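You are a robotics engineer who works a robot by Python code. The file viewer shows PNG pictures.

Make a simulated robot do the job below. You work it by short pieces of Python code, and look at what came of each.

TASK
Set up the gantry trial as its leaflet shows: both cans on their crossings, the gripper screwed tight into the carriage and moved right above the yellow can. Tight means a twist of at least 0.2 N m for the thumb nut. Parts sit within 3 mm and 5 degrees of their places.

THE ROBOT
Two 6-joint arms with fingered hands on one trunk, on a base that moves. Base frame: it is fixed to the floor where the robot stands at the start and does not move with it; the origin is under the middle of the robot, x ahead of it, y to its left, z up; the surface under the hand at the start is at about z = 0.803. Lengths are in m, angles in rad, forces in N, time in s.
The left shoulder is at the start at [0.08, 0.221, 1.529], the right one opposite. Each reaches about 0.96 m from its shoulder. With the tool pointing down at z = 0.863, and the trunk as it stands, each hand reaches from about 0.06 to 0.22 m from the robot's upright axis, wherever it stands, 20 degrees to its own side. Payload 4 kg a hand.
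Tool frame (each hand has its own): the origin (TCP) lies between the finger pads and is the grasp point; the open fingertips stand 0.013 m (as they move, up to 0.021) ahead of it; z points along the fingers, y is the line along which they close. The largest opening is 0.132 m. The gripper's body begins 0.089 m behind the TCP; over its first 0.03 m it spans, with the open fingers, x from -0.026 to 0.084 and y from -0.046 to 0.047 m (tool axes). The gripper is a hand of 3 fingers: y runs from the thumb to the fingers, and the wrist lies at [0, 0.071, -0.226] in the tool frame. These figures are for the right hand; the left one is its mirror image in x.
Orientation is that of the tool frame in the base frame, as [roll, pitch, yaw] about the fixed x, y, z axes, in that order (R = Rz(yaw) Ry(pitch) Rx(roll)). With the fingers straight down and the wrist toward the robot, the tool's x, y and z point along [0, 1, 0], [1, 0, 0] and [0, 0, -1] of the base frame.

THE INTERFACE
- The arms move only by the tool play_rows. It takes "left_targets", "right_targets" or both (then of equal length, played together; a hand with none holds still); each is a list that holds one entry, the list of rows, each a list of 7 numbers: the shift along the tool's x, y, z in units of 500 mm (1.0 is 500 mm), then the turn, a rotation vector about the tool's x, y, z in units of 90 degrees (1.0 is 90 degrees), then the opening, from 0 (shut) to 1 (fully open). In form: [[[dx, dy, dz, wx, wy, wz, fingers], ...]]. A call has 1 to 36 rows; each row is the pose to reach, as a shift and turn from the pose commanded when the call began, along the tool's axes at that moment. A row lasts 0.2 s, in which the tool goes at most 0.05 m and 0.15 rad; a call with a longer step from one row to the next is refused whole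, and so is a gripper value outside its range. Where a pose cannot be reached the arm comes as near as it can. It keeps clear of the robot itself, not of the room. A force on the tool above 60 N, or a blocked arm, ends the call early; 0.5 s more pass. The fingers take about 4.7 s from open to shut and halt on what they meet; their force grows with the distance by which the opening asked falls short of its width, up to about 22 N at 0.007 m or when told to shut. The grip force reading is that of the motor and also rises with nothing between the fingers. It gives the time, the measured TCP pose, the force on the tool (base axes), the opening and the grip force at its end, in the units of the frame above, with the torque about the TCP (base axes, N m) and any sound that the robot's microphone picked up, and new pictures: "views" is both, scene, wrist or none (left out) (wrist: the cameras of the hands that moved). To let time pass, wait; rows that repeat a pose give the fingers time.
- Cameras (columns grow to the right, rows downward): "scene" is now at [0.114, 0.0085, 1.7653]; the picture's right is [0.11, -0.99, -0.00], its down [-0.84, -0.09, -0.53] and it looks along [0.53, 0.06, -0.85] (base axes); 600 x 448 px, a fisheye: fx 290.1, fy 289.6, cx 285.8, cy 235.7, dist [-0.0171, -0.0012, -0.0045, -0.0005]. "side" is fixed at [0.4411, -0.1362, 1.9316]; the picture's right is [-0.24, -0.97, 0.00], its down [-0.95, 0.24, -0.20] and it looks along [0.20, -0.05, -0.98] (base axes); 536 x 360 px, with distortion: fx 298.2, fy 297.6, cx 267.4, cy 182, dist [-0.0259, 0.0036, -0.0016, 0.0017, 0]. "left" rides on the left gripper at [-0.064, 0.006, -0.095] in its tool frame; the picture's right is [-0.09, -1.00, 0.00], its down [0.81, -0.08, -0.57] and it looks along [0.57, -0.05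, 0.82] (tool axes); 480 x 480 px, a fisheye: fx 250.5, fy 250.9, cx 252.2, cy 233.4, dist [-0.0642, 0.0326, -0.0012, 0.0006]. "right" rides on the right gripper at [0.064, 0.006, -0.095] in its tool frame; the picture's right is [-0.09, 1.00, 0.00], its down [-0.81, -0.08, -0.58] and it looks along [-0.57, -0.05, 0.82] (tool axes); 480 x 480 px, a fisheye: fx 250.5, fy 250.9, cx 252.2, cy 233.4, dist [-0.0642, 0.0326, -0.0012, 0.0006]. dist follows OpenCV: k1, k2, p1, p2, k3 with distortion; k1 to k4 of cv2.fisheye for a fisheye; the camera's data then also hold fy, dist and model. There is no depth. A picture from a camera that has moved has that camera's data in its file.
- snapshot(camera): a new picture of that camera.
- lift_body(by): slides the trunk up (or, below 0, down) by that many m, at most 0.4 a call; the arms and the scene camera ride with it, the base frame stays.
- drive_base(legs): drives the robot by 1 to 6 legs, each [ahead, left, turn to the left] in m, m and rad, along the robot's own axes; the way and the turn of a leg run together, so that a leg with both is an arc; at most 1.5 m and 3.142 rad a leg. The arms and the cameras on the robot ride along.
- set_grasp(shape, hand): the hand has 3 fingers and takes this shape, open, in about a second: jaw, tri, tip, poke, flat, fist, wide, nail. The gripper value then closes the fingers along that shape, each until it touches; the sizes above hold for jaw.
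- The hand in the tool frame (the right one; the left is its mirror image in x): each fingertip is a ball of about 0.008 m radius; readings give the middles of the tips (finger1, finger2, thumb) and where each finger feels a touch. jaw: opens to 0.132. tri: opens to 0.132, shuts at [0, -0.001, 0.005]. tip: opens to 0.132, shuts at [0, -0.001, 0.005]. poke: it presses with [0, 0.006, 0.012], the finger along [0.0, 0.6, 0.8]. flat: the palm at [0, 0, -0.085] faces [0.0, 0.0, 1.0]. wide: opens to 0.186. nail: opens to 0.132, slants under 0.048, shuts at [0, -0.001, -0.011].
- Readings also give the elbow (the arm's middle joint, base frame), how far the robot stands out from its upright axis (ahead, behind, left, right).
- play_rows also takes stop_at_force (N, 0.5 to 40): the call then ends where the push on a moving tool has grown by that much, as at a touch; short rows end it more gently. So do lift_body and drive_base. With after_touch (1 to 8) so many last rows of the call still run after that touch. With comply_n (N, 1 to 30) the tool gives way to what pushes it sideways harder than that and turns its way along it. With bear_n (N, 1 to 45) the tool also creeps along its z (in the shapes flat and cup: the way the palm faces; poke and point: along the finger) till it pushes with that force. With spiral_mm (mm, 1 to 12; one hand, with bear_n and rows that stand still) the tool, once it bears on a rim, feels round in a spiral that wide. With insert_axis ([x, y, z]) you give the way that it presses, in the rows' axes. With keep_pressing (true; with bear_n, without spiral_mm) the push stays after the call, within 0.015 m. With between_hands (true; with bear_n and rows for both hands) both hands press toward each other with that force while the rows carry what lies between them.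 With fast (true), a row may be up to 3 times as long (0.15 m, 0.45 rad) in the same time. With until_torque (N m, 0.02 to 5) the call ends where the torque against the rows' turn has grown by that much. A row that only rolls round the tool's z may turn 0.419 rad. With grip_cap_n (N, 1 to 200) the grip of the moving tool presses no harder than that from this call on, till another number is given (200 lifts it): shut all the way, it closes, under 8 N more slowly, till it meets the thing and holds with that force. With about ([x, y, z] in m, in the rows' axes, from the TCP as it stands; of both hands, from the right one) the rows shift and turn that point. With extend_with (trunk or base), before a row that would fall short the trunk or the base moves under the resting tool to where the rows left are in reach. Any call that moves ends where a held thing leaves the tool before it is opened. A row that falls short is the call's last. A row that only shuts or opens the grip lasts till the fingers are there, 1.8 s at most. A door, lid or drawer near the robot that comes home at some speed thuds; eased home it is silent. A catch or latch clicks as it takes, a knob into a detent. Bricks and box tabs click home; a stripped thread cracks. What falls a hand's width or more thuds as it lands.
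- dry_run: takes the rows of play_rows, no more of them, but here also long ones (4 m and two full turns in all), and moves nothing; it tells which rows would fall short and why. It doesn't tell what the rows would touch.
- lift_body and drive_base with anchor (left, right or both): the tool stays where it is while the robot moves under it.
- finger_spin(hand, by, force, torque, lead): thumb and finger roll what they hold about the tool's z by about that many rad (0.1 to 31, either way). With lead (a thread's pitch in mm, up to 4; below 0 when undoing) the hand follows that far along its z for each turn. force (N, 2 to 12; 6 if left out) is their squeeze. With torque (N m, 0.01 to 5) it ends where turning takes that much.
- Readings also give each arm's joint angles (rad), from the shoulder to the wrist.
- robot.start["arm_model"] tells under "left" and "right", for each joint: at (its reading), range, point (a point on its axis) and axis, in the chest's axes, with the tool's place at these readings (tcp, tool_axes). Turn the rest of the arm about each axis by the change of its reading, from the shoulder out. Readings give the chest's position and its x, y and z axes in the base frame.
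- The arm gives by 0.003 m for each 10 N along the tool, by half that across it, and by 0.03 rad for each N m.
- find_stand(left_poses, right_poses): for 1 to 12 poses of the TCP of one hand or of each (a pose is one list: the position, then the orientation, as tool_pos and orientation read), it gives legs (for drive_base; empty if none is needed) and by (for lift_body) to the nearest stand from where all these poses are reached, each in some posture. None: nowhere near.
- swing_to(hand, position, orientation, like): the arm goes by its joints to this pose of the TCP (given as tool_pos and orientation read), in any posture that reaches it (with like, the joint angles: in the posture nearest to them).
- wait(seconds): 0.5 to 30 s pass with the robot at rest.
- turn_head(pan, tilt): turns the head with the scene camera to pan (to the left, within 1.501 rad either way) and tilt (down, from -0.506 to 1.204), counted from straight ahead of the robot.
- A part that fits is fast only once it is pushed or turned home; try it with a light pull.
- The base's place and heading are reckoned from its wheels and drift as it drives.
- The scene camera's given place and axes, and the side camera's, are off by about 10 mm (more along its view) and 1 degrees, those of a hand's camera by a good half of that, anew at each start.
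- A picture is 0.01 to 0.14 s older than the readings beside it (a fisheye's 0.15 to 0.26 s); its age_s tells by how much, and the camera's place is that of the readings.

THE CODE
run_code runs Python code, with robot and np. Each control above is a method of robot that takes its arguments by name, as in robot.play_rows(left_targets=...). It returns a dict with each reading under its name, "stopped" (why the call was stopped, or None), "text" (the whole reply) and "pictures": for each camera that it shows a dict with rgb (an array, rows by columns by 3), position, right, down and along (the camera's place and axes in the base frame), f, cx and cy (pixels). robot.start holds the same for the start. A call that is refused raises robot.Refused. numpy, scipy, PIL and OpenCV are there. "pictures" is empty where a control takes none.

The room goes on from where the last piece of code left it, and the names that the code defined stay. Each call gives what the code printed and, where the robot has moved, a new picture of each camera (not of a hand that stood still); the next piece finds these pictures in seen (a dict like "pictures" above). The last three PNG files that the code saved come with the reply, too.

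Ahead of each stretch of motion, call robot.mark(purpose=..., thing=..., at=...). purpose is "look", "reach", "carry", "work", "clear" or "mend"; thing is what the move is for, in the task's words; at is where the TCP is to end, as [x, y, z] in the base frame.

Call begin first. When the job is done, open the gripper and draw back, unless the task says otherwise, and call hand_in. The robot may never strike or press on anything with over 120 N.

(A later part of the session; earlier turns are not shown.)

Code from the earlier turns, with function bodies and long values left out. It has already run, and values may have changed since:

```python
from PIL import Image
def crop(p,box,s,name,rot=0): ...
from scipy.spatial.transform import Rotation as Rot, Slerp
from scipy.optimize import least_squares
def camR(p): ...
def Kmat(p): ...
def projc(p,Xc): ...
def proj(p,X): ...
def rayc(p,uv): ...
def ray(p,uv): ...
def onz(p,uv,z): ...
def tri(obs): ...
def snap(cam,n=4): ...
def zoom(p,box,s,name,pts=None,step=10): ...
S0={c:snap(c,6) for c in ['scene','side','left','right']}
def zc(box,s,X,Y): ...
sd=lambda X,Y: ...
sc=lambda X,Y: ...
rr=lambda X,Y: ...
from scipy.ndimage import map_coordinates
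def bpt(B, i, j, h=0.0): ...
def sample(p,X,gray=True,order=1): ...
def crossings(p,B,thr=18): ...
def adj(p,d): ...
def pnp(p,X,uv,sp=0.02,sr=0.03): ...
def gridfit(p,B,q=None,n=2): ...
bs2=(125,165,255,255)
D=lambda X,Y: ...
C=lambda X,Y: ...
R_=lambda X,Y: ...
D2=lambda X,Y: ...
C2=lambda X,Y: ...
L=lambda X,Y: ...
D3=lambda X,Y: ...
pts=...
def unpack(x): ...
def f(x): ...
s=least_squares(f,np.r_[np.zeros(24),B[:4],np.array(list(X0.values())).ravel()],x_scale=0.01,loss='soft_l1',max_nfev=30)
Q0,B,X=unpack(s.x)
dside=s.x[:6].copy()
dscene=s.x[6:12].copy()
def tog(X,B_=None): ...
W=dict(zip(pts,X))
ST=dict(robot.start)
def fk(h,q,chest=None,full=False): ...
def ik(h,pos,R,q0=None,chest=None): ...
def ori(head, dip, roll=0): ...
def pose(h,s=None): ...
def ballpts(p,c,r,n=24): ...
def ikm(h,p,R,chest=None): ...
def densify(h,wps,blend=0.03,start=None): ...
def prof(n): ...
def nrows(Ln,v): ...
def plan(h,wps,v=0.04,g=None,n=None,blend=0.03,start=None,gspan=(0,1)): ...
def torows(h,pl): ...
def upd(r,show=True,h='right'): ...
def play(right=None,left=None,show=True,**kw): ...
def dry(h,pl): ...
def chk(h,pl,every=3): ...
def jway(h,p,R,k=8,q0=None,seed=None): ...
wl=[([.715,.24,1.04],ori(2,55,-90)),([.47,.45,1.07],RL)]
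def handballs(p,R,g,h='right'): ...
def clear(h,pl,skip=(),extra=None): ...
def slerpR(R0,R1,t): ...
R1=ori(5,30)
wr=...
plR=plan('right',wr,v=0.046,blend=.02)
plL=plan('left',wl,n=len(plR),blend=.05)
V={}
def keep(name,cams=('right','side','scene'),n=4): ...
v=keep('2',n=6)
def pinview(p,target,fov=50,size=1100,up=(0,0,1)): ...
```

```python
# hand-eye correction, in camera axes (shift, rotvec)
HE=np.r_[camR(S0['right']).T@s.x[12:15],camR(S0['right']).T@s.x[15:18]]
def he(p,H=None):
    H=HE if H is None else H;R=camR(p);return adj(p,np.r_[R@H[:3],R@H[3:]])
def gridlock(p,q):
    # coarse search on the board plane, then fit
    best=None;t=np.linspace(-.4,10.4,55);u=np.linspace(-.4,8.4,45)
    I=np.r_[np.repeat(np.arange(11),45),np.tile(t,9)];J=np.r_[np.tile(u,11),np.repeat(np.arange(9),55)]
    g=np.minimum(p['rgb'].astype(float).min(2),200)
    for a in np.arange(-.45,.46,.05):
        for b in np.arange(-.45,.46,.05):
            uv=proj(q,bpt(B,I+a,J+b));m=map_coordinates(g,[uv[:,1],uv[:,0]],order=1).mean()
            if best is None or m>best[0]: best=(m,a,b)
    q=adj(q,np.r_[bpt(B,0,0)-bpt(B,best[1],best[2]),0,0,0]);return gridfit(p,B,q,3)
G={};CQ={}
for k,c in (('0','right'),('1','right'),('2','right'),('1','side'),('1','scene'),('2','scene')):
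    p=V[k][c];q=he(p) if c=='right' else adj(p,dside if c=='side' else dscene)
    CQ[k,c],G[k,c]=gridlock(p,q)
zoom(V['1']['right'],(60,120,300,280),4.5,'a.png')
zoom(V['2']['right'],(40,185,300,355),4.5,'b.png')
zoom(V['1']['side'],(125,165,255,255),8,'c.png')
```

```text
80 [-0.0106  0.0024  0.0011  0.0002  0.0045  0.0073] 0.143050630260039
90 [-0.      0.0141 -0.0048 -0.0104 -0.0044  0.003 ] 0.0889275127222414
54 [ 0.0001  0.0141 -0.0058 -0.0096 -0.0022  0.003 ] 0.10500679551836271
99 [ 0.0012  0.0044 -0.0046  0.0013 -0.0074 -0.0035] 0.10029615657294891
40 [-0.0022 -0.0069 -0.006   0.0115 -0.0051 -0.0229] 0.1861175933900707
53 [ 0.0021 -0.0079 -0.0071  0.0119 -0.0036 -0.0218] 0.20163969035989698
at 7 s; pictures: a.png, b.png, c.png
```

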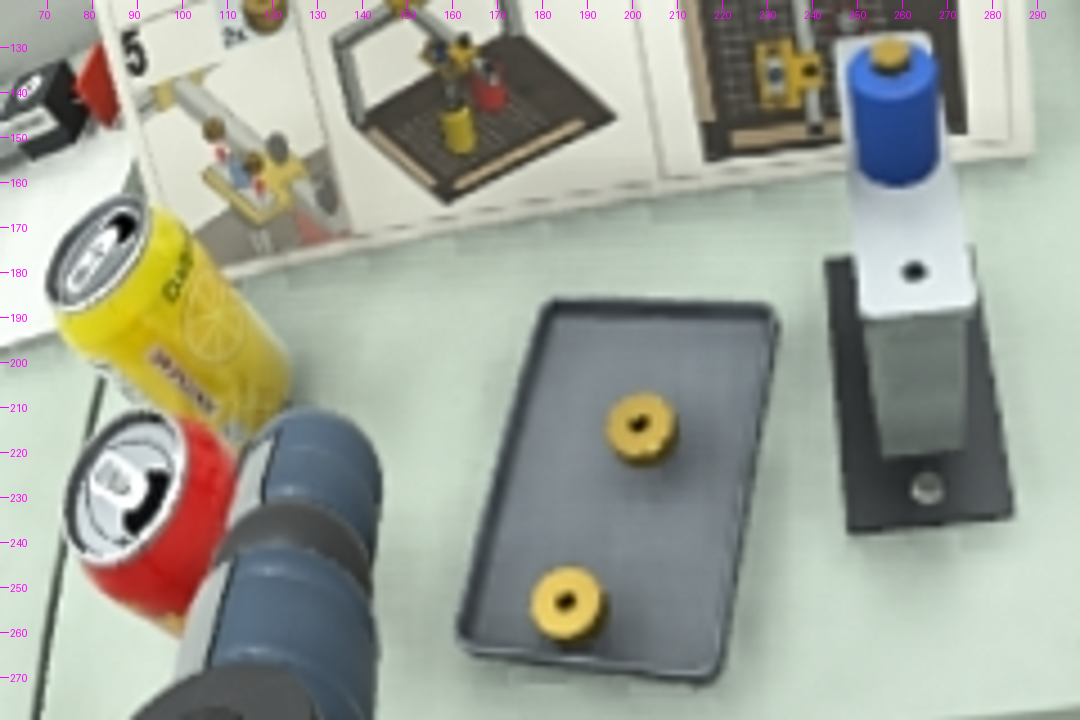

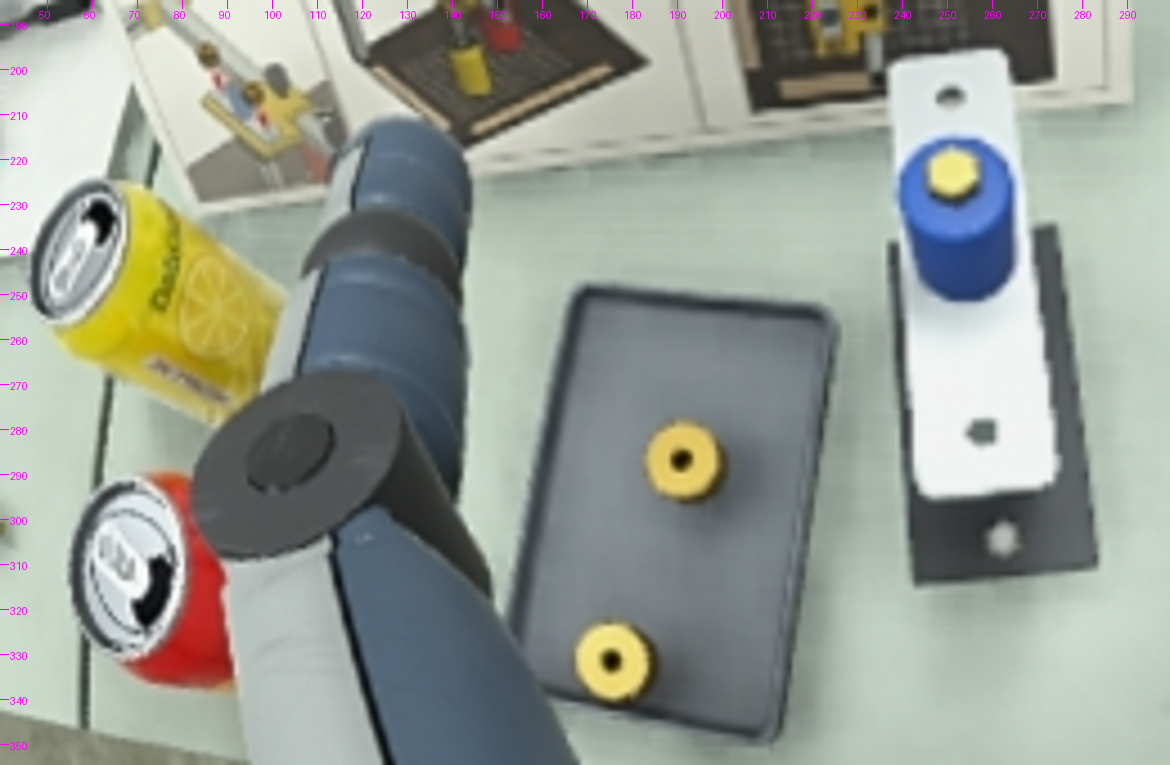

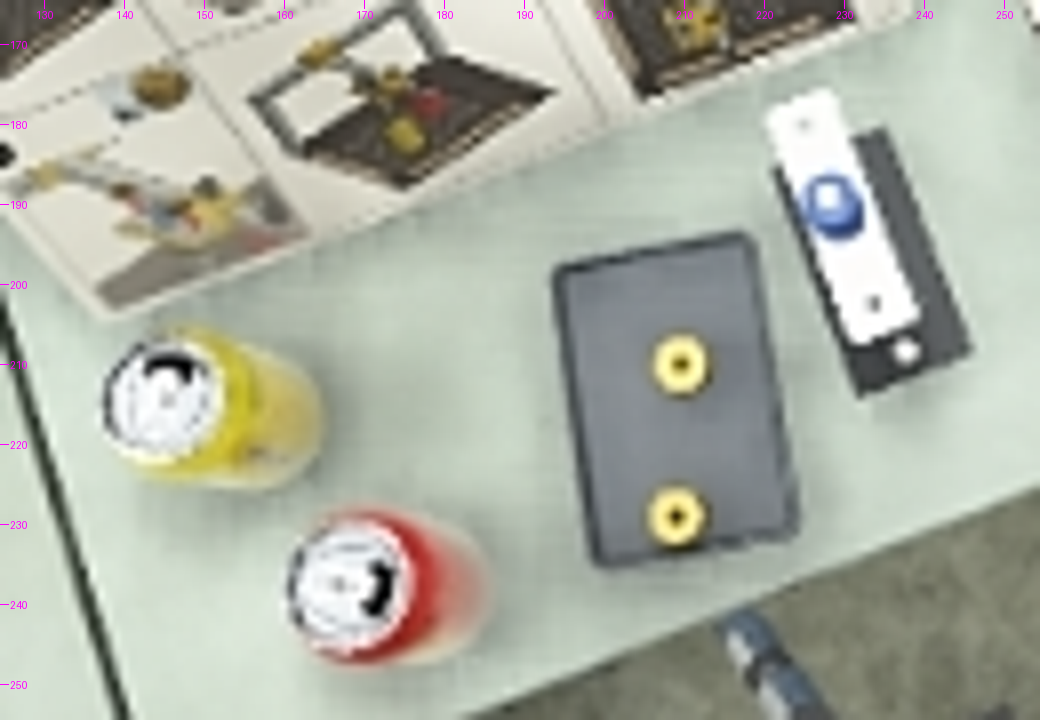

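```python
b1=(60,120,300,280);b2=(40,185,300,355);bf=(0,0,480,480)
A1=lambda X,Y:(('1','right'),zc(b1,4.5,X,Y));A2=lambda X,Y:(('2','right'),zc(b2,4.5,X,Y))
F1=lambda X,Y:(('1','right'),zc(bf,2.3,X,Y));F2=lambda X,Y:(('2','right'),zc(bf,2.3,X,Y))
PT={}
for k,v in pts.items():
    PT[k]=[({'side':('1','side'),'right':('0','right'),'scene':('0','scene')}[c],uv) for c,uv in v if c!='left']
PT['nutF']+=[A1(639,423),A2(682,459)];PT['nutN']+=[A1(566,601),A2(611,660)]
PT['holeN']+=[A1(914,271),A2(982,431)];PT['holeF']+=[A2(951,97)];PT['gtop']+=[A1(890,49),A2(953,172)]
PT['sbolt']+=[A1(927,486),A2(1002,538)];PT['sFR']+=[A1(1014,515),A2(1098,566)];PT['sFL']+=[A1(847,532),A2(914,583)]
PT['sBR']+=[A2(1056,226)];PT['red']+=[A1(124,487),A2(130,569)];PT['yel']+=[A1(97,253),A2(80,251)]
PT['leafBR']+=[A1(1034,156),A2(1133,101)];PT['leafTR']+=[F1(636,11),F2(640,48)];PT['boltL']+=[F1(800.5,535),F2(811.5,708)]
PT['gFR']+=[A1(977,309),A2(1059,487)]
PT['leafBL']=[(('1','side'),zc(bs2,8,103,322)),A2(198,213)]
def bundle():
    keys=list(CQ.keys());names=list(PT.keys())
    ob={k:[(i,uv) for i,n in enumerate(names) for kk,uv in PT[n] if kk==k] for k in keys}
    def f(x):
        X=x[6*len(keys):].reshape(-1,3);r=[]
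        for i,k in enumerate(keys):
            q=adj(CQ[k],x[6*i:6*i+6]);r.append(x[6*i:6*i+6]/0.02)
            if k in G and G[k]:
                ks=np.array(list(G[k].keys()));r.append((proj(q,bpt(B,ks[:,0],ks[:,1]))-np.array(list(G[k].values()))).ravel()/0.25)
            if ob[k]: r.append((proj(q,X[[a for a,_ in ob[k]]])-np.array([b for _,b in ob[k]])).ravel()/0.4)
        return np.concatenate(r)
    X0=np.array([tri([(CQ[k],uv) for k,uv in PT[n]])[0] for n in names])
    s_=least_squares(f,np.r_[np.zeros(6*len(keys)),X0.ravel()],x_scale=0.01,loss='soft_l1',max_nfev=20)
    for i,k in enumerate(keys): CQ[k]=adj(CQ[k],s_.x[6*i:6*i+6])
    W.update(zip(names,s_.x[6*len(keys):].reshape(-1,3)))
    for n in names: print(n,tog(W[n]).round(1),np.round([np.linalg.norm(proj(CQ[k],W[n])[0]-uv) for k,uv in PT[n]],1))
CQ['0','scene']=Q0['scene']
bundle()
for k in '012':
    q=CQ[k,'right'];tp,tR=pose('right',V[k]['st']);p=V[k]['right']
    print(k,'cam in tool (fit)',tR.T@(q['position']-tp),'(given)',tR.T@(p['position']-tp),Rot.from_matrix(camR(p).T@camR(q)).as_rotvec(),Rot.from_matrix(tR.T@camR(p)).as_rotvec())
zoom(V['2']['right'],(370,160,450,260),10,'a.png');zoom(S0['right'],(90,195,170,275),10,'b.png')
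```

```text
knobX [297.9 -50.1 248.8] [0. 0.]
knobY [297.5 197.3 263.7] [0.1 0.2]
plFL [214.9 137.  236.8] [0.4 0.6]
plBL [214.  256.1 238.4] [0.1 0.1]
plFR [273.1 136.5 239.8] [0. 0.]
beamL [-58.6 306.3 235.7] [0.1 0.1]
sliderBL [260.1 318.7 242.3] [0.1 0.2]
sliderBR [325.2 311.6 250.1] [0.2 0.3]
boltR [359.1 -71.    2.6] [0.3 0.1]
boltL [-44.4 -70.6   3.9] [0.  0.2 0.1 0.1]
cornerFL [-59.3 -81.9   0.2] [0.2 0.1]
nutF [-270.4  -15.4   12.7] [0.2 0.1 0.1 0.1]
nutN [-296.1  -80.3   12.9] [0.1 0.2 0.2 0.2]
sbolt [-172.   -47.1    2.1] [0.4 0.3 0.1 0.  0.1]
sFR [-142.9  -58.3   -4.4] [0.3 0.3 0.2 0.2 0. ]
sBR [-143.    58.5   -3.3] [0.2 0.2 0.2]
sFL [-200.9  -57.7   -5.7] [0.3 0.4 0.1 0.1]
holeN [-172.   -40.5  115.2] [0.2 0.2 0.1 0.1]
holeF [-172.1   44.8  111.2] [0.3 0.1 0.1]
gFR [-157.3  -52.7  112.5] [0.5 0.1 1.4 0.2 1.4]
gtop [-171.9    0.1  157.1] [0.4 0.2 0.1 0. ]
red [-417.   -68.8  108.5] [0.3 0.2 0.1 0.1]
yel [-467.3   36.   107.7] [0.5 0.4 0.1 0.2]
trayBL [-312.3   51.1    6.8] [0.1 0.1]
leafBR [-109.6  103.9   -2.2] [0.3 0.2 0.2 0.3 0.4]
leafTR [-108.3  253.4  252.8] [0.2 0.2 0.  0.1]
ring [486.9 -29.1  35.5] [0. 0.]
redbtn [497.2 255.8 246.8] [0. 0.]
studN [237.8 154.  251.7] [0.  0.1]
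studF [236.6 233.6 253.7] [0. 0.]
leafBL [-521.6  109.9   -5.3] [0.1 0.1]
0 cam in tool (fit) [ 0.0651 -0.0062 -0.0978] (given) [ 0.0629  0.0048 -0.0968] [ 0.0003  0.0018 -0.0083] [-0.4619 -0.5085  1.6059]
1 cam in tool (fit) [ 0.0606 -0.0073 -0.0924] (given) [ 0.0642  0.0072 -0.0961] [ 0.0038  0.0088 -0.0074] [-0.4652 -0.509   1.6081]
2 cam in tool (fit) [ 0.0624 -0.0076 -0.0913] (given) [ 0.0657  0.0068 -0.0956] [-0.0007  0.0079 -0.0066] [-0.4609 -0.5098  1.6067]
at 7 s; pictures: a.png, b.png
```

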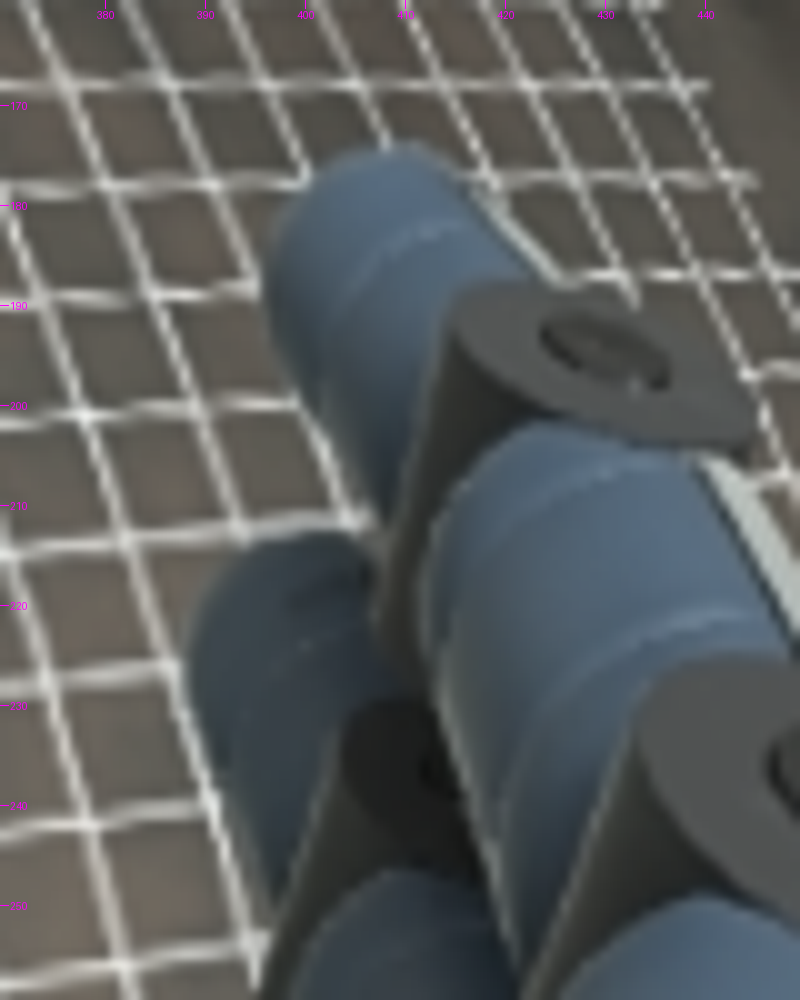

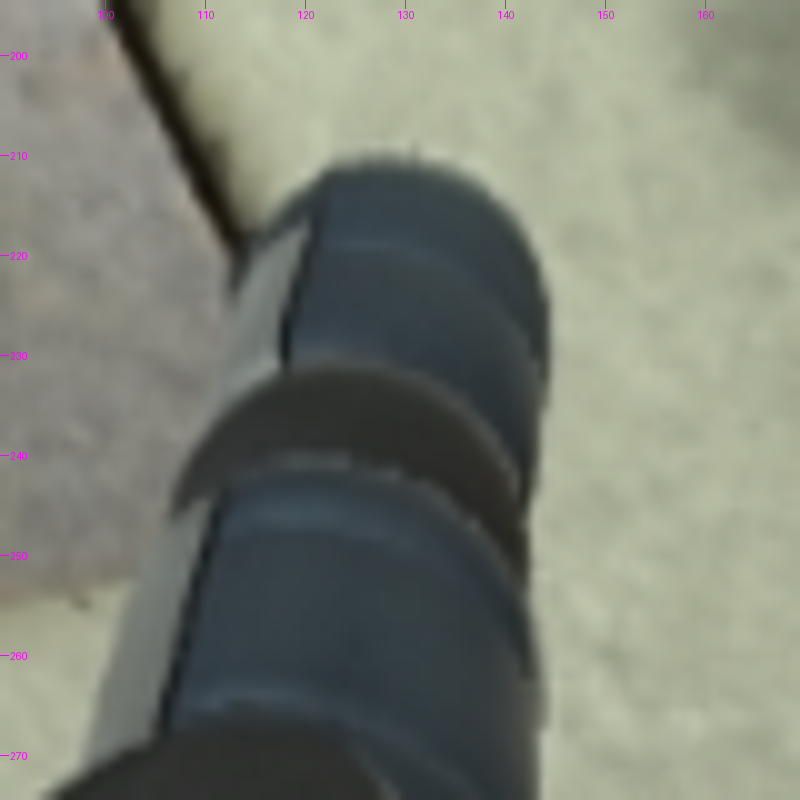

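```python
TC=np.r_[.064,.006,-.095,-0.4627,-0.5091,1.6069];TC0=TC.copy()
TIPOBS=[(np.array(robot.start['right_fingertips']),np.array([[410.5,188.5],[401.5,226.5],[128.3,226.5]]))]
def toolmeas(v):
    tp,tR=pose('right',v['st']);p=v['right'];R2=camR(p)@Rot.from_rotvec(TC0[3:]).as_matrix().T;p2=p['position']-R2@TC0[:3]
    return (tp+p2)/2,slerpR(tR,R2,.5)
def camfrom(p,tp,tR,T=None):
    T=TC if T is None else T;q=dict(p);q['position']=tp+tR@T[:3];q['right'],q['down'],q['along']=(tR@Rot.from_rotvec(T[3:]).as_matrix()).T;return q
def toolfrom(q):
    R=camR(q)@Rot.from_rotvec(TC[3:]).as_matrix().T;return q['position']-R@TC[:3],R
def handeye():
    global TC,B
    ks=[k for k,c in CQ if c=='right']
    def f(x,pr=False):
        Rz=Rot.from_euler('z',x[9]).as_matrix();r=[(x[:3]-TC0[:3])/.007,(x[3:6]-TC0[3:])/.01]
        for k in ks:
            q=camfrom(V[k]['right'],*toolmeas(V[k]),x[:6]);c=CQ[k,'right'];w=2 if k in '01' else 1
            a=Rz@(c['position']-B[:3])+B[:3]+x[6:9]-q['position'];b=Rot.from_matrix(Rz@camR(c)@camR(q).T).as_rotvec()
            r+=[a/.001/w,b/.003]
            if pr: print(k,a*1000,b)
        q=camfrom(S0['right'],np.zeros(3),np.eye(3),x[:6])
        for X,uv in TIPOBS:
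            r.append((proj(q,X)-uv).ravel()/1.5)
            if pr: print((proj(q,X)-uv).ravel())
        return np.concatenate(r)
    x=least_squares(f,np.r_[TC,0,0,0,0],x_scale=.01).x;f(x,True);TC=x[:6].copy();Rz=Rot.from_euler('z',x[9]).as_matrix()
    mv=lambda X:Rz@(X-B[:3])+B[:3]+x[6:9]
    for k in CQ: CQ[k]=adj(CQ[k],np.r_[mv(CQ[k]['position'])-CQ[k]['position'],0,0,x[9]])
    for k in W: W[k]=mv(W[k])
    B=B+np.r_[x[6:10],0];print('TC',TC,'B',B)
handeye()
def circ(c,r,n=36,R=np.eye(3)):
    t=np.linspace(0,2*np.pi,n,endpoint=False);return np.array(c)+r*np.c_[np.cos(t),np.sin(t),0*t]@R.T
def canpts(top,H=.115): return np.vstack([circ(top,.027),circ(top-[0,0,.016],.033),circ(top-[0,0,H-.008],.033)])
cp=np.vstack([canpts(W['red']),canpts(W['yel'])]);print(W['red'],W['yel'])
zoom(V['1']['right'],(60,150,150,270),8,'a.png',proj(CQ['1','right'],cp))
zoom(V['2']['right'],(40,215,130,345),8,'b.png',proj(CQ['2','right'],cp))
```

```text
0 [-4.7776  0.7251  2.3418] [0.0001 0.0013 0.0007]
1 [-0.0942 -0.8902 -0.8393] [-0.0007 -0.002  -0.0011]
2 [ 1.218   0.0413 -0.3756] [0.0009 0.0015 0.0006]
[ 1.3855 -0.7503 -0.3965  0.5637  0.2364  0.8879]
TC [ 0.0609 -0.0038 -0.0962 -0.4629 -0.5061  1.5935] B [ 0.6721 -0.2234  0.8148  0.1379  0.025 ]
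[0.5466 0.1802 0.9233] [0.6434 0.2444 0.9225]
at 7 s; pictures: a.png, b.png
```

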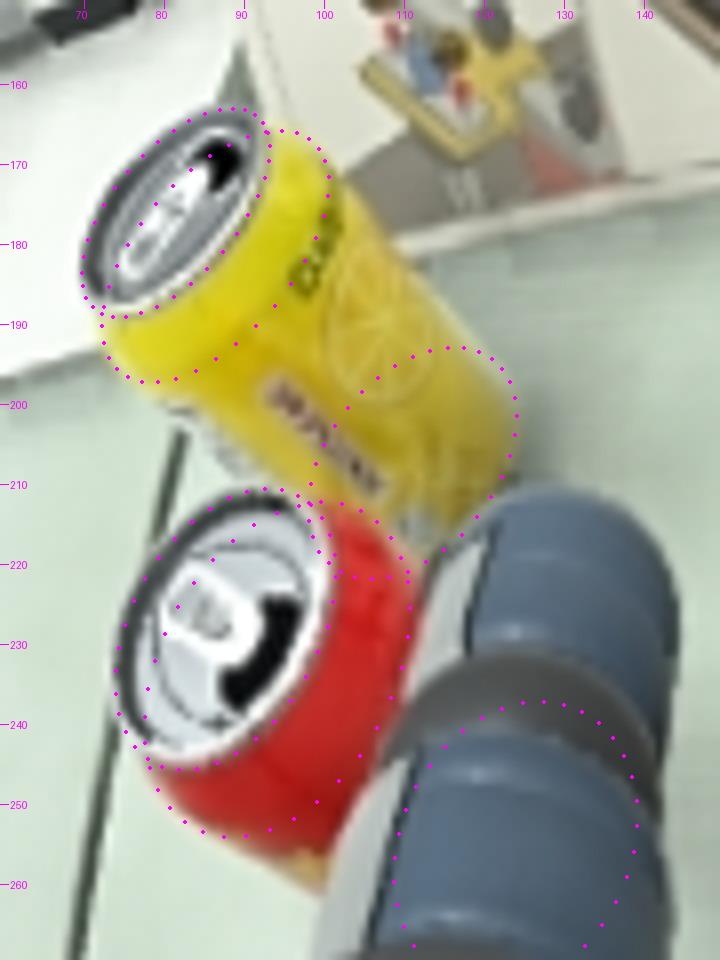

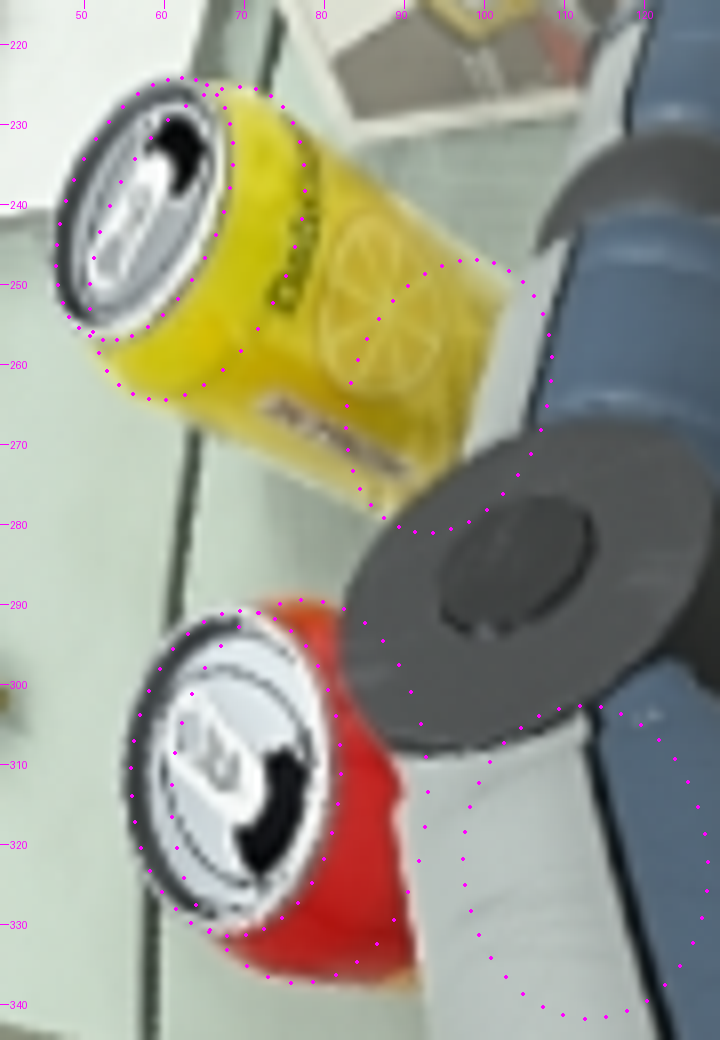

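```python
Rg=ori(45,30)
def cangrasp(top,R,h=0.033): return np.array(top)-[0,0,h]-R[:,2]*0.009
pg=cangrasp(W['red'],Rg);pre=pg-Rg[:,2]*0.055
pl=plan('right',[(pre-Rg[:,2]*0.02+[0.02,-0.03,0.03],ori(38,30)),(pre,Rg)],v=.04,g=.8,blend=.06)
print(pg,pre);clear('right',pl);dry('right',pl)
```

```text
[0.5411 0.1747 0.8948] [0.5074 0.1411 0.9223]
right 10 rows; ik 0.0 [-0.65 -0.2   0.    1.52  1.26 -0.87  0.36] [('red', (30, 7, 8)), ('stand', (46, 4, 4)), ('gtop', (48, 3, 4)), ('table', (86, 9, 4)), ('yel', (105, 9, 0))]
every row is in reach
right fingertips at the last pose, as now bent (base frame): [[0.568, 0.096, 0.93], [0.559, 0.088, 0.91], [0.458, 0.197, 0.921]]
at 7 s; pictures: scene, side
```

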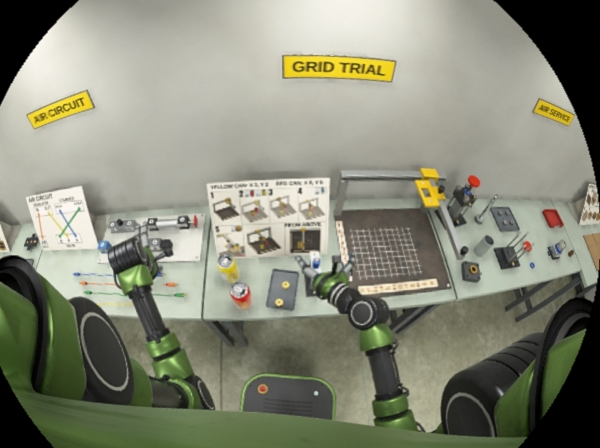

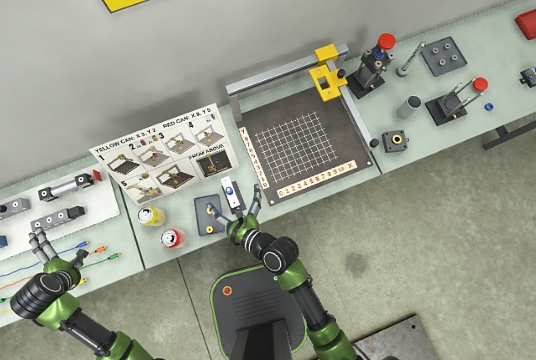

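```python
robot.mark(purpose='reach',thing='red can',at=pg.tolist())
r=play(right=pl)
v=keep('3');q=camfrom(v['right'],*toolmeas(v))
zoom(v['right'],(120,20,480,380),3,'a.png',proj(q,np.vstack([cp,W['nutF'],W['nutN']])),step=20)
```

```text
time_s: 9.4 | right_tool_pos: [0.507, 0.1424, 0.9217] | right_orientation: [3.138, -1.052, 0.787] | right_ft_force: [-0.5, 0.3, -0.6] | right_moment: [0.0, -0.02, 0.0] | right_width: 0.1053 | right_grip_force: 0.0 | right_shape: jaw | right_fingertips: [[0.0122, 0.0605, 0.0048], [-0.0131, 0.0614, 0.0053], [-0.0002, -0.0611, 0.0039]] | right_joint angles: [-0.667, -0.209, 0.0, 1.536, 1.26, -0.85, 0.365] | right_elbow: [0.1655, -0.245, 1.1511] | right joints allow a turn about the tool's z of: [1.222, -4.538] | robot x, y, heading: [0.122, 0.0041, -0.001] | chest position: [0.1185, 0.0007, 1.5284]
at 9 s; pictures: scene, right, side, a.png
```

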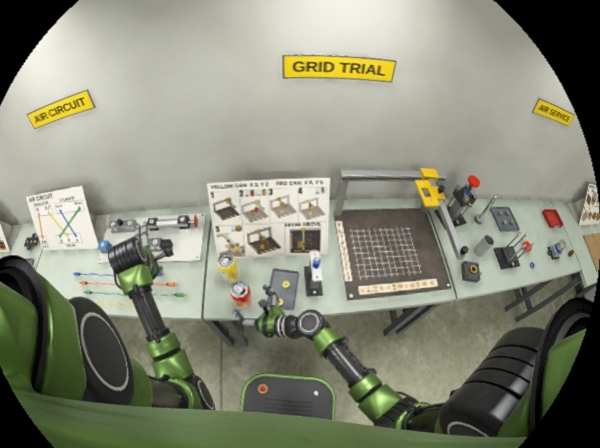

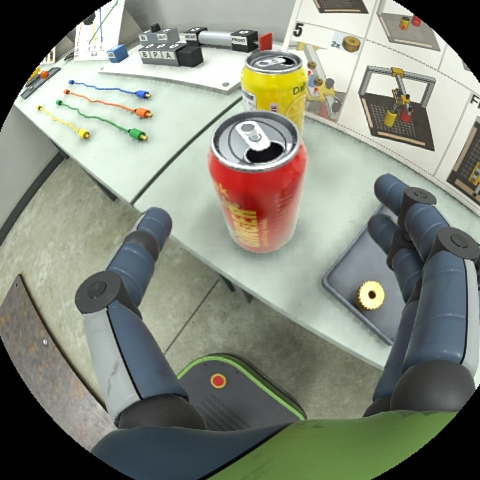

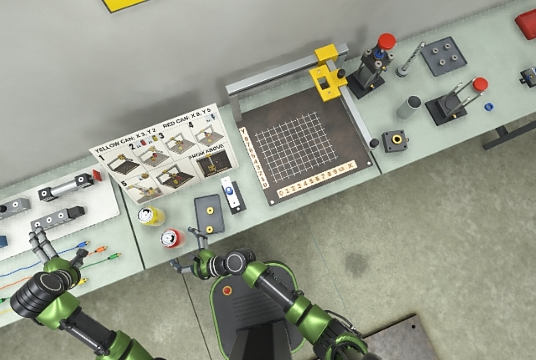

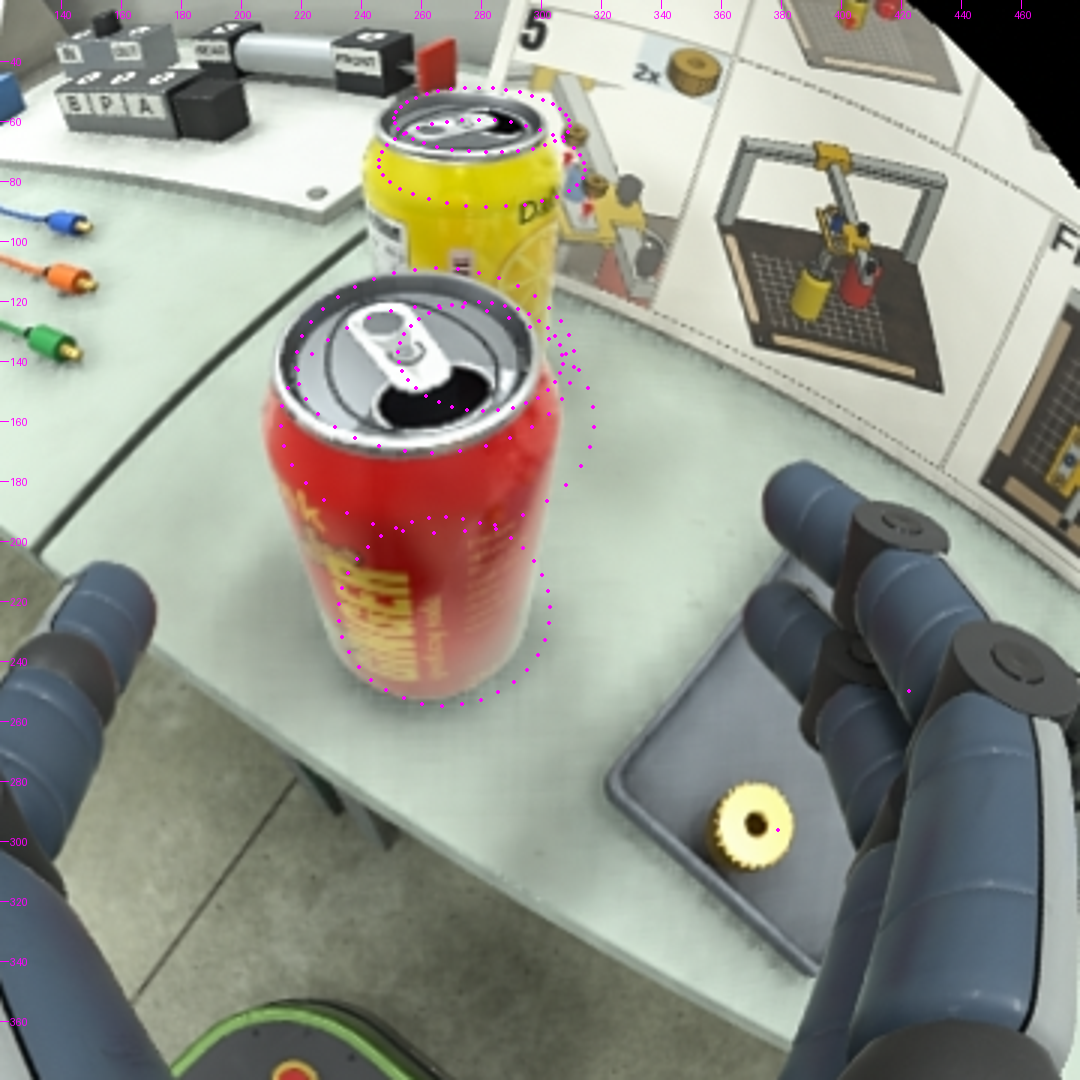

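```python
A3=lambda X,Y:(('3','right'),zc((120,20,480,380),3,X,Y));D1=lambda X,Y:(('1','side'),zc(bs2,8,X,Y))
def fitcirc(q,uv,z=None,r=None,n=np.array([0,0,1.])):
    rs=ray(q,uv);o=q['position']
    def f(x):
        X=o+rs*(((x[:3]-o)@n)/(rs@n))[:,None]
        return np.r_[np.linalg.norm(X-x[:3],axis=1)-x[3],0 if z is None else 10*(x[2]-z),0 if r is None else 10*(x[3]-r)]*1000
    c0=onz(q,uv,z if z is not None else o[2]-.1).mean(0);s_=least_squares(f,np.r_[c0,r or .02],x_scale=.01)
    return s_.x[:3],s_.x[3],s_.fun[:-2].round(2)
rim=np.array([A3(*a)[1] for a in [(274,368),(543,358),(405,272),(402,459),(310,303),(505,301),(312,432),(500,428)]])
c,rr_,e=fitcirc(q,rim,r=.027);print(c,rr_,e)
rimy=np.array([A3(*a)[1] for a in [(381,123),(548,125),(465,92),(465,157)]]);cy,_,e=fitcirc(q,rimy,r=.027);print(cy,e)
CQ['3','right']=q
PT['red'].append((('3','right'),proj(q,c)[0]));PT['yel'].append((('3','right'),proj(q,cy)[0]));PT['nutN'].append(A3(757,823))
PT['lp1']=[A3(755,343),A1(447,204),A2(467,147),D1(402,190)];PT['lp2']=[A3(943,391),A1(618,118),A2(651,62),D1(557,92)]
import io,contextlib
with contextlib.redirect_stdout(io.StringIO()) as o_: bundle()
print('\n'.join(l for l in o_.getvalue().split('\n') if l.startswith(('red ','yel','nut','lp'))))
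handeye();print(W['red'],W['yel'])
tp,tR=toolfrom(CQ['3','right']);print('tool by camera',tp,'read',toolmeas(V['3'])[0],'red in tool',tR.T@(W['red']-tp))
```

```text
[0.5439 0.1855 0.921 ] 0.02699906001388195 [-0.76 -0.1   0.56  0.85  0.48 -0.71 -0.43  0.02]
[0.6442 0.2519 0.9182] [-0.57 -0.57  0.54  0.56]
nutF [-270.4  -15.5   12.9] [0.2 0.1 0.  0.1]
nutN [-295.8  -80.6   13.6] [0.1 0.2 0.2 0.3 0.1]
red [-417.2  -68.8  108.4] [0.2 0.3 0.1 0.1 0.1]
yel [-466.2   35.6  108.2] [0.6 0.4 0.3 0.  0.3]
lp1 [-365.6  114.7    5.6] [0.1 0.1 0.1 0.4]
lp2 [-280.6  125.9   27.4] [0.2 0.  0.1 0.5]
0 [-5.63    2.5279  0.7318] [0.0009 0.0019 0.0015]
1 [-0.6374  1.041  -2.4165] [-0.0004 -0.0028  0.    ]
2 [ 0.6233  2.022  -1.9042] [0.0012 0.0007 0.0019]
3 [ 0.9435 -2.9143  2.3254] [-0.0023  0.0024 -0.0037]
[ 0.5901 -0.9342 -1.0495  0.0791  1.5203  0.4934]
TC [ 0.0614 -0.0041 -0.0971 -0.4639 -0.5063  1.5936] B [ 0.671  -0.221   0.8141  0.1386  0.025 ]
[0.5452 0.1827 0.9225] [0.6418 0.2456 0.9224]
tool by camera [0.5081 0.1381 0.924 ] read [0.5072 0.1414 0.9219] red in tool [ 0.0276 -0.0055  0.0507]
at 9 s; pictures: none, as the robot has not moved
```

```python
def viacam(X,q):
    tp,tR=toolfrom(q);p0,R0=pose('right');return p0+R0@(tR.T@(np.array(X)-tp))
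pg=cangrasp(viacam(W['red'],CQ['3','right']),Rg)
pl=plan('right',[(pg,Rg)],v=.02,g=.63);pl.append((pg,Rg,0.38))
print(pg,len(pl))
robot.mark(purpose='reach',thing='red can',at=pg.tolist())
r=play(right=pl,grip_cap_n=10)
v=keep('4');q=camfrom(v['right'],*toolmeas(v))
zoom(v['right'],(130,60,430,360),3.6,'a.png',step=20)
```

```text
[0.5385 0.1816 0.892 ] 6
time_s: 11.8 | right_tool_pos: [0.538, 0.1817, 0.8922] | right_orientation: [-3.132, -1.04, 0.78] | right_ft_force: [0.5, 0.7, 0.6] | right_moment: [0.0, 0.04, -0.06] | right_width: 0.0588 | right_grip_force: 10.2 | right_shape: jaw | right_fingertips: [[0.0122, 0.0391, 0.0051], [-0.0124, 0.0381, 0.0051], [0.0007, -0.0373, 0.0041]] | right_touch: [[0.0122, 0.0334, 0.0062], [-0.0123, 0.0329, 0.0055], [0.0007, -0.031, 0.0046]] | right_joint angles: [-0.698, -0.045, 0.0, 1.286, 1.335, -0.81, 0.272] | right_elbow: [0.2145, -0.2075, 1.1509] | right joints allow a turn about the tool's z of: [1.222, -4.538] | robot x, y, heading: [0.122, 0.0041, -0.001] | chest position: [0.1187, 0.0008, 1.5284]
at 12 s; pictures: scene, right, side, a.png
```

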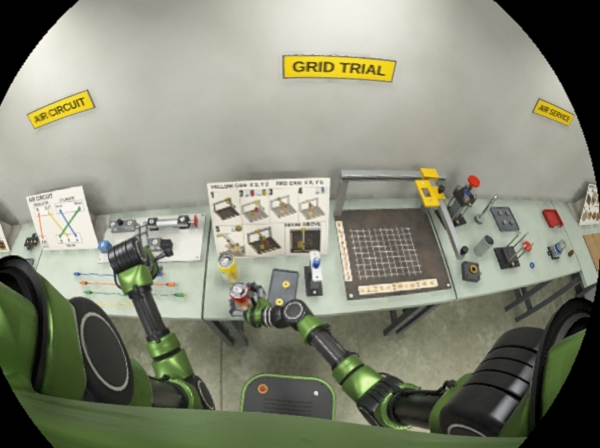

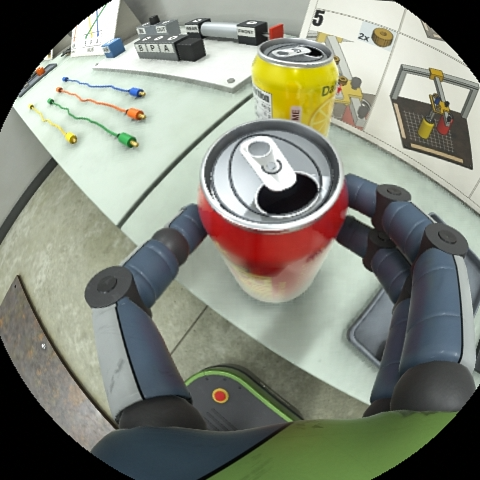

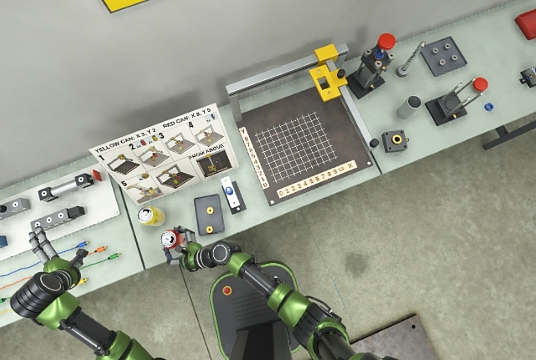

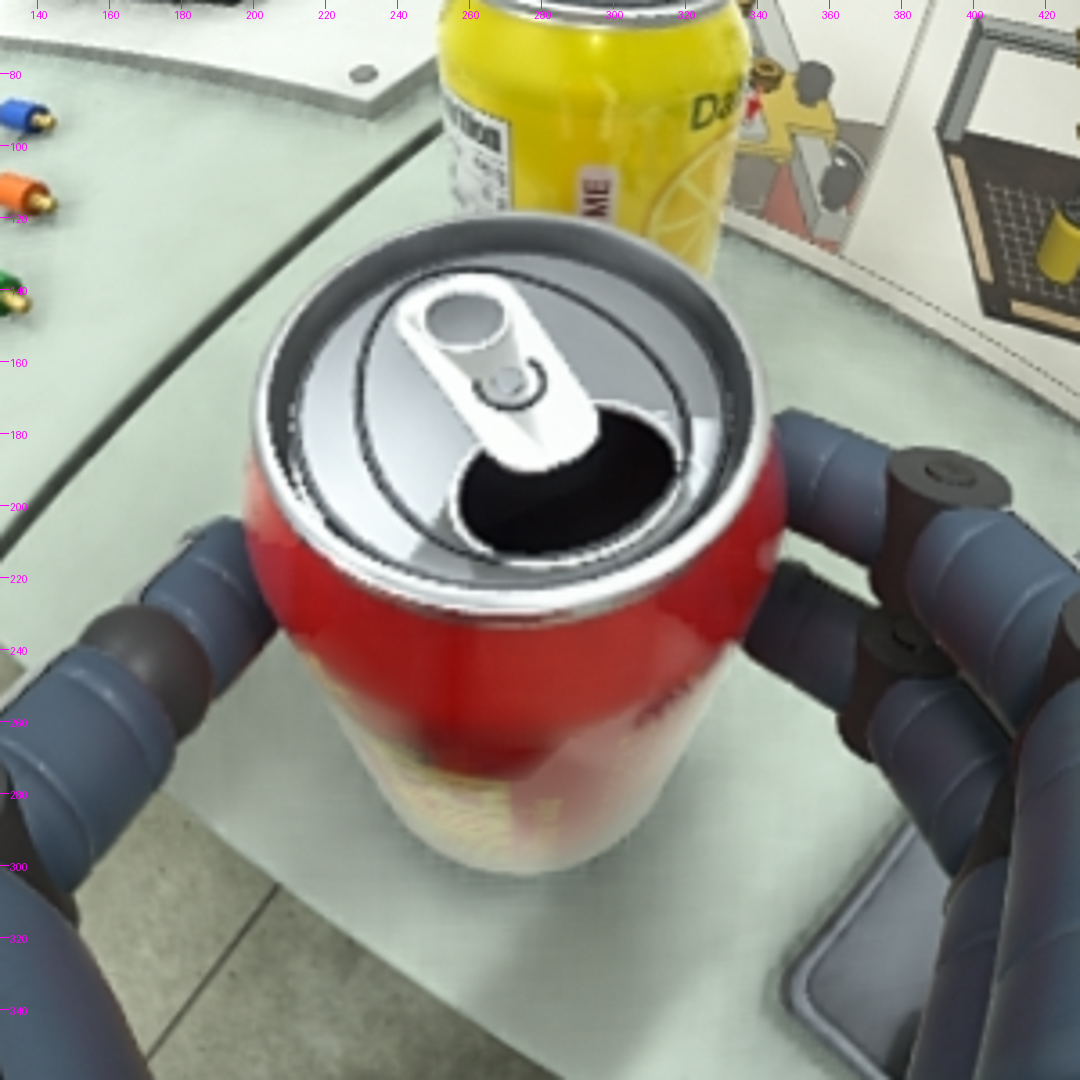

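```python
bx=(130,60,430,360);Z=lambda l,b=bx,s_=3.6:np.array([zc(b,s_,*a) for a in l])
rim4=Z([(253,410),(775,410),(510,211),(515,629),(330,278),(700,275),(330,567),(700,563)])
c,r_,e=fitcirc(q,rim4,r=.0265);print(c,r_,e)
bot4=Z([(405,790),(455,848),(520,875),(590,850),(642,792)])
cb,r_,e=fitcirc(q,bot4,z=c[2]-.107,r=.0325);print(cb,r_,e)
tp,tR=toolmeas(V['4']);canT=tR.T@(c-tp);upT=tR.T@np.array([0,0,1.]);print(canT,upT)
print(fitcirc(camfrom(V['3']['right'],*toolmeas(V['3'])),rim,r=.0265))
Rp=ori(-18,30);tgt=bpt(B,8,5,.115)-Rp@canT;print(tgt)
extra=[(canT-upT*d,.036) for d in (.03,.06,.085)]
pl=plan('right',[(pg+[0,0,.05],Rg),([.545,.10,1.06],ori(35,30)),([.59,-.05,1.10],ori(15,30)),([.68,-.21,1.02],ori(-5,30)),(tgt+[-.065,.065,.035],ori(-16,30)),(tgt+[0,0,.018],Rp)],v=.036,blend=.05)
clear('right',pl,skip=('red','table'),extra=extra);dry('right',pl)
```

```text
[0.5417 0.1848 0.9259] 0.026499623632468106 [-0.08 -0.24  0.55  0.42 -0.55  0.05  0.16 -0.35]
[0.5455 0.1856 0.8189] 0.0324807442393382 [-2.48  0.19  2.56  0.29 -2.49]
[ 0.0312  0.0006 -0.0127] [ 0.8624 -0.0031 -0.5063]
(array([0.5418, 0.1837, 0.9237]), np.float64(0.02649909925900678), array([-0.73, -0.09,  0.54,  0.82,  0.47, -0.69, -0.42,  0.01]))
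[ 0.8183 -0.3998  0.8958]
right 26 rows; ik 0.0 [ 0.42  0.31  0.    0.89  1.37 -0.81  0.22] [('gtop', (25, 12, 27)), ('yel', (36, 0, 27)), ('arm', (53, 25, 19)), ('knobX', (54, 25, 19)), ('stand', (54, 13, 27))]
every row is in reach
right fingertips at the last pose, as now bent (base frame): [[0.817, -0.442, 0.922], [0.806, -0.438, 0.901], [0.834, -0.367, 0.912]]
at 12 s; pictures: scene, side
```

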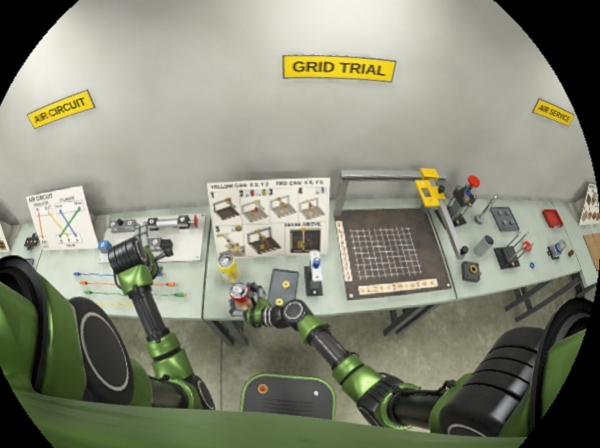

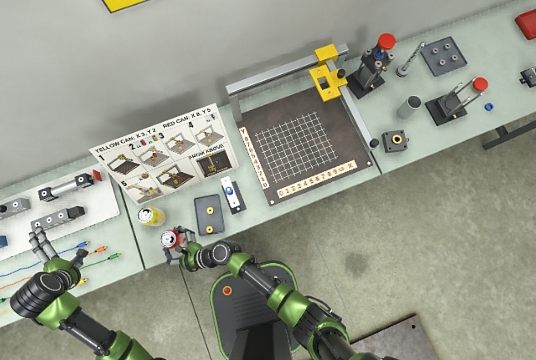

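```python
pl=plan('right',[(pg+[0,0,.05],Rg),([.535,.10,1.04],ori(35,30)),([.56,-.05,1.08],ori(15,30)),([.655,-.205,1.02],ori(-5,30)),(tgt+[-.065,.065,.035],ori(-16,30)),(tgt+[0,0,.016],Rp)],v=.036,blend=.05)
clear('right',pl,skip=('red','table'),extra=extra)
robot.mark(purpose='carry',thing='red can',at=tgt.tolist())
r=play(right=pl)
v=keep('5');q=camfrom(v['right'],*toolmeas(v))
I,J=np.meshgrid(range(11),range(9))
zoom(v['right'],bx,3.6,'a.png',proj(q,bpt(B,I.ravel(),J.ravel())),step=20)
```

```text
right 25 rows; ik 0.0 [ 0.42  0.31  0.    0.88  1.37 -0.81  0.21] [('gtop', (27, 11, 27)), ('yel', (36, 0, 27)), ('stand', (41, 12, 27)), ('arm', (53, 24, 19)), ('knobX', (54, 24, 19))]
time_s: 15.5 | right_tool_pos: [0.6541, -0.2001, 1.0209] | right_orientation: [-3.135, -1.045, -0.073] | right_ft_force: [-0.6, 0.5, 0.2] | right_moment: [0.03, -0.03, 0.01] | right_width: 0.0493 | right_grip_force: 0.1 | right_shape: jaw | right_fingertips: [[0.0121, 0.0335, 0.005], [-0.0125, 0.0321, 0.005], [0.0002, -0.0339, 0.0035]] | right_joint angles: [0.141, -0.323, 0.0, 1.92, 1.051, -0.925, 0.712] | right_elbow: [0.113, -0.2081, 1.1602] | right joints allow a turn about the tool's z of: [1.047, -4.712] | robot x, y, heading: [0.122, 0.0041, -0.001] | chest position: [0.1172, 0.0, 1.528] | stopped in row 16 (right hand): the held thing left the tool; the commanded pose is now the measured one
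at 17 s; pictures: scene, right, side, a.png
```

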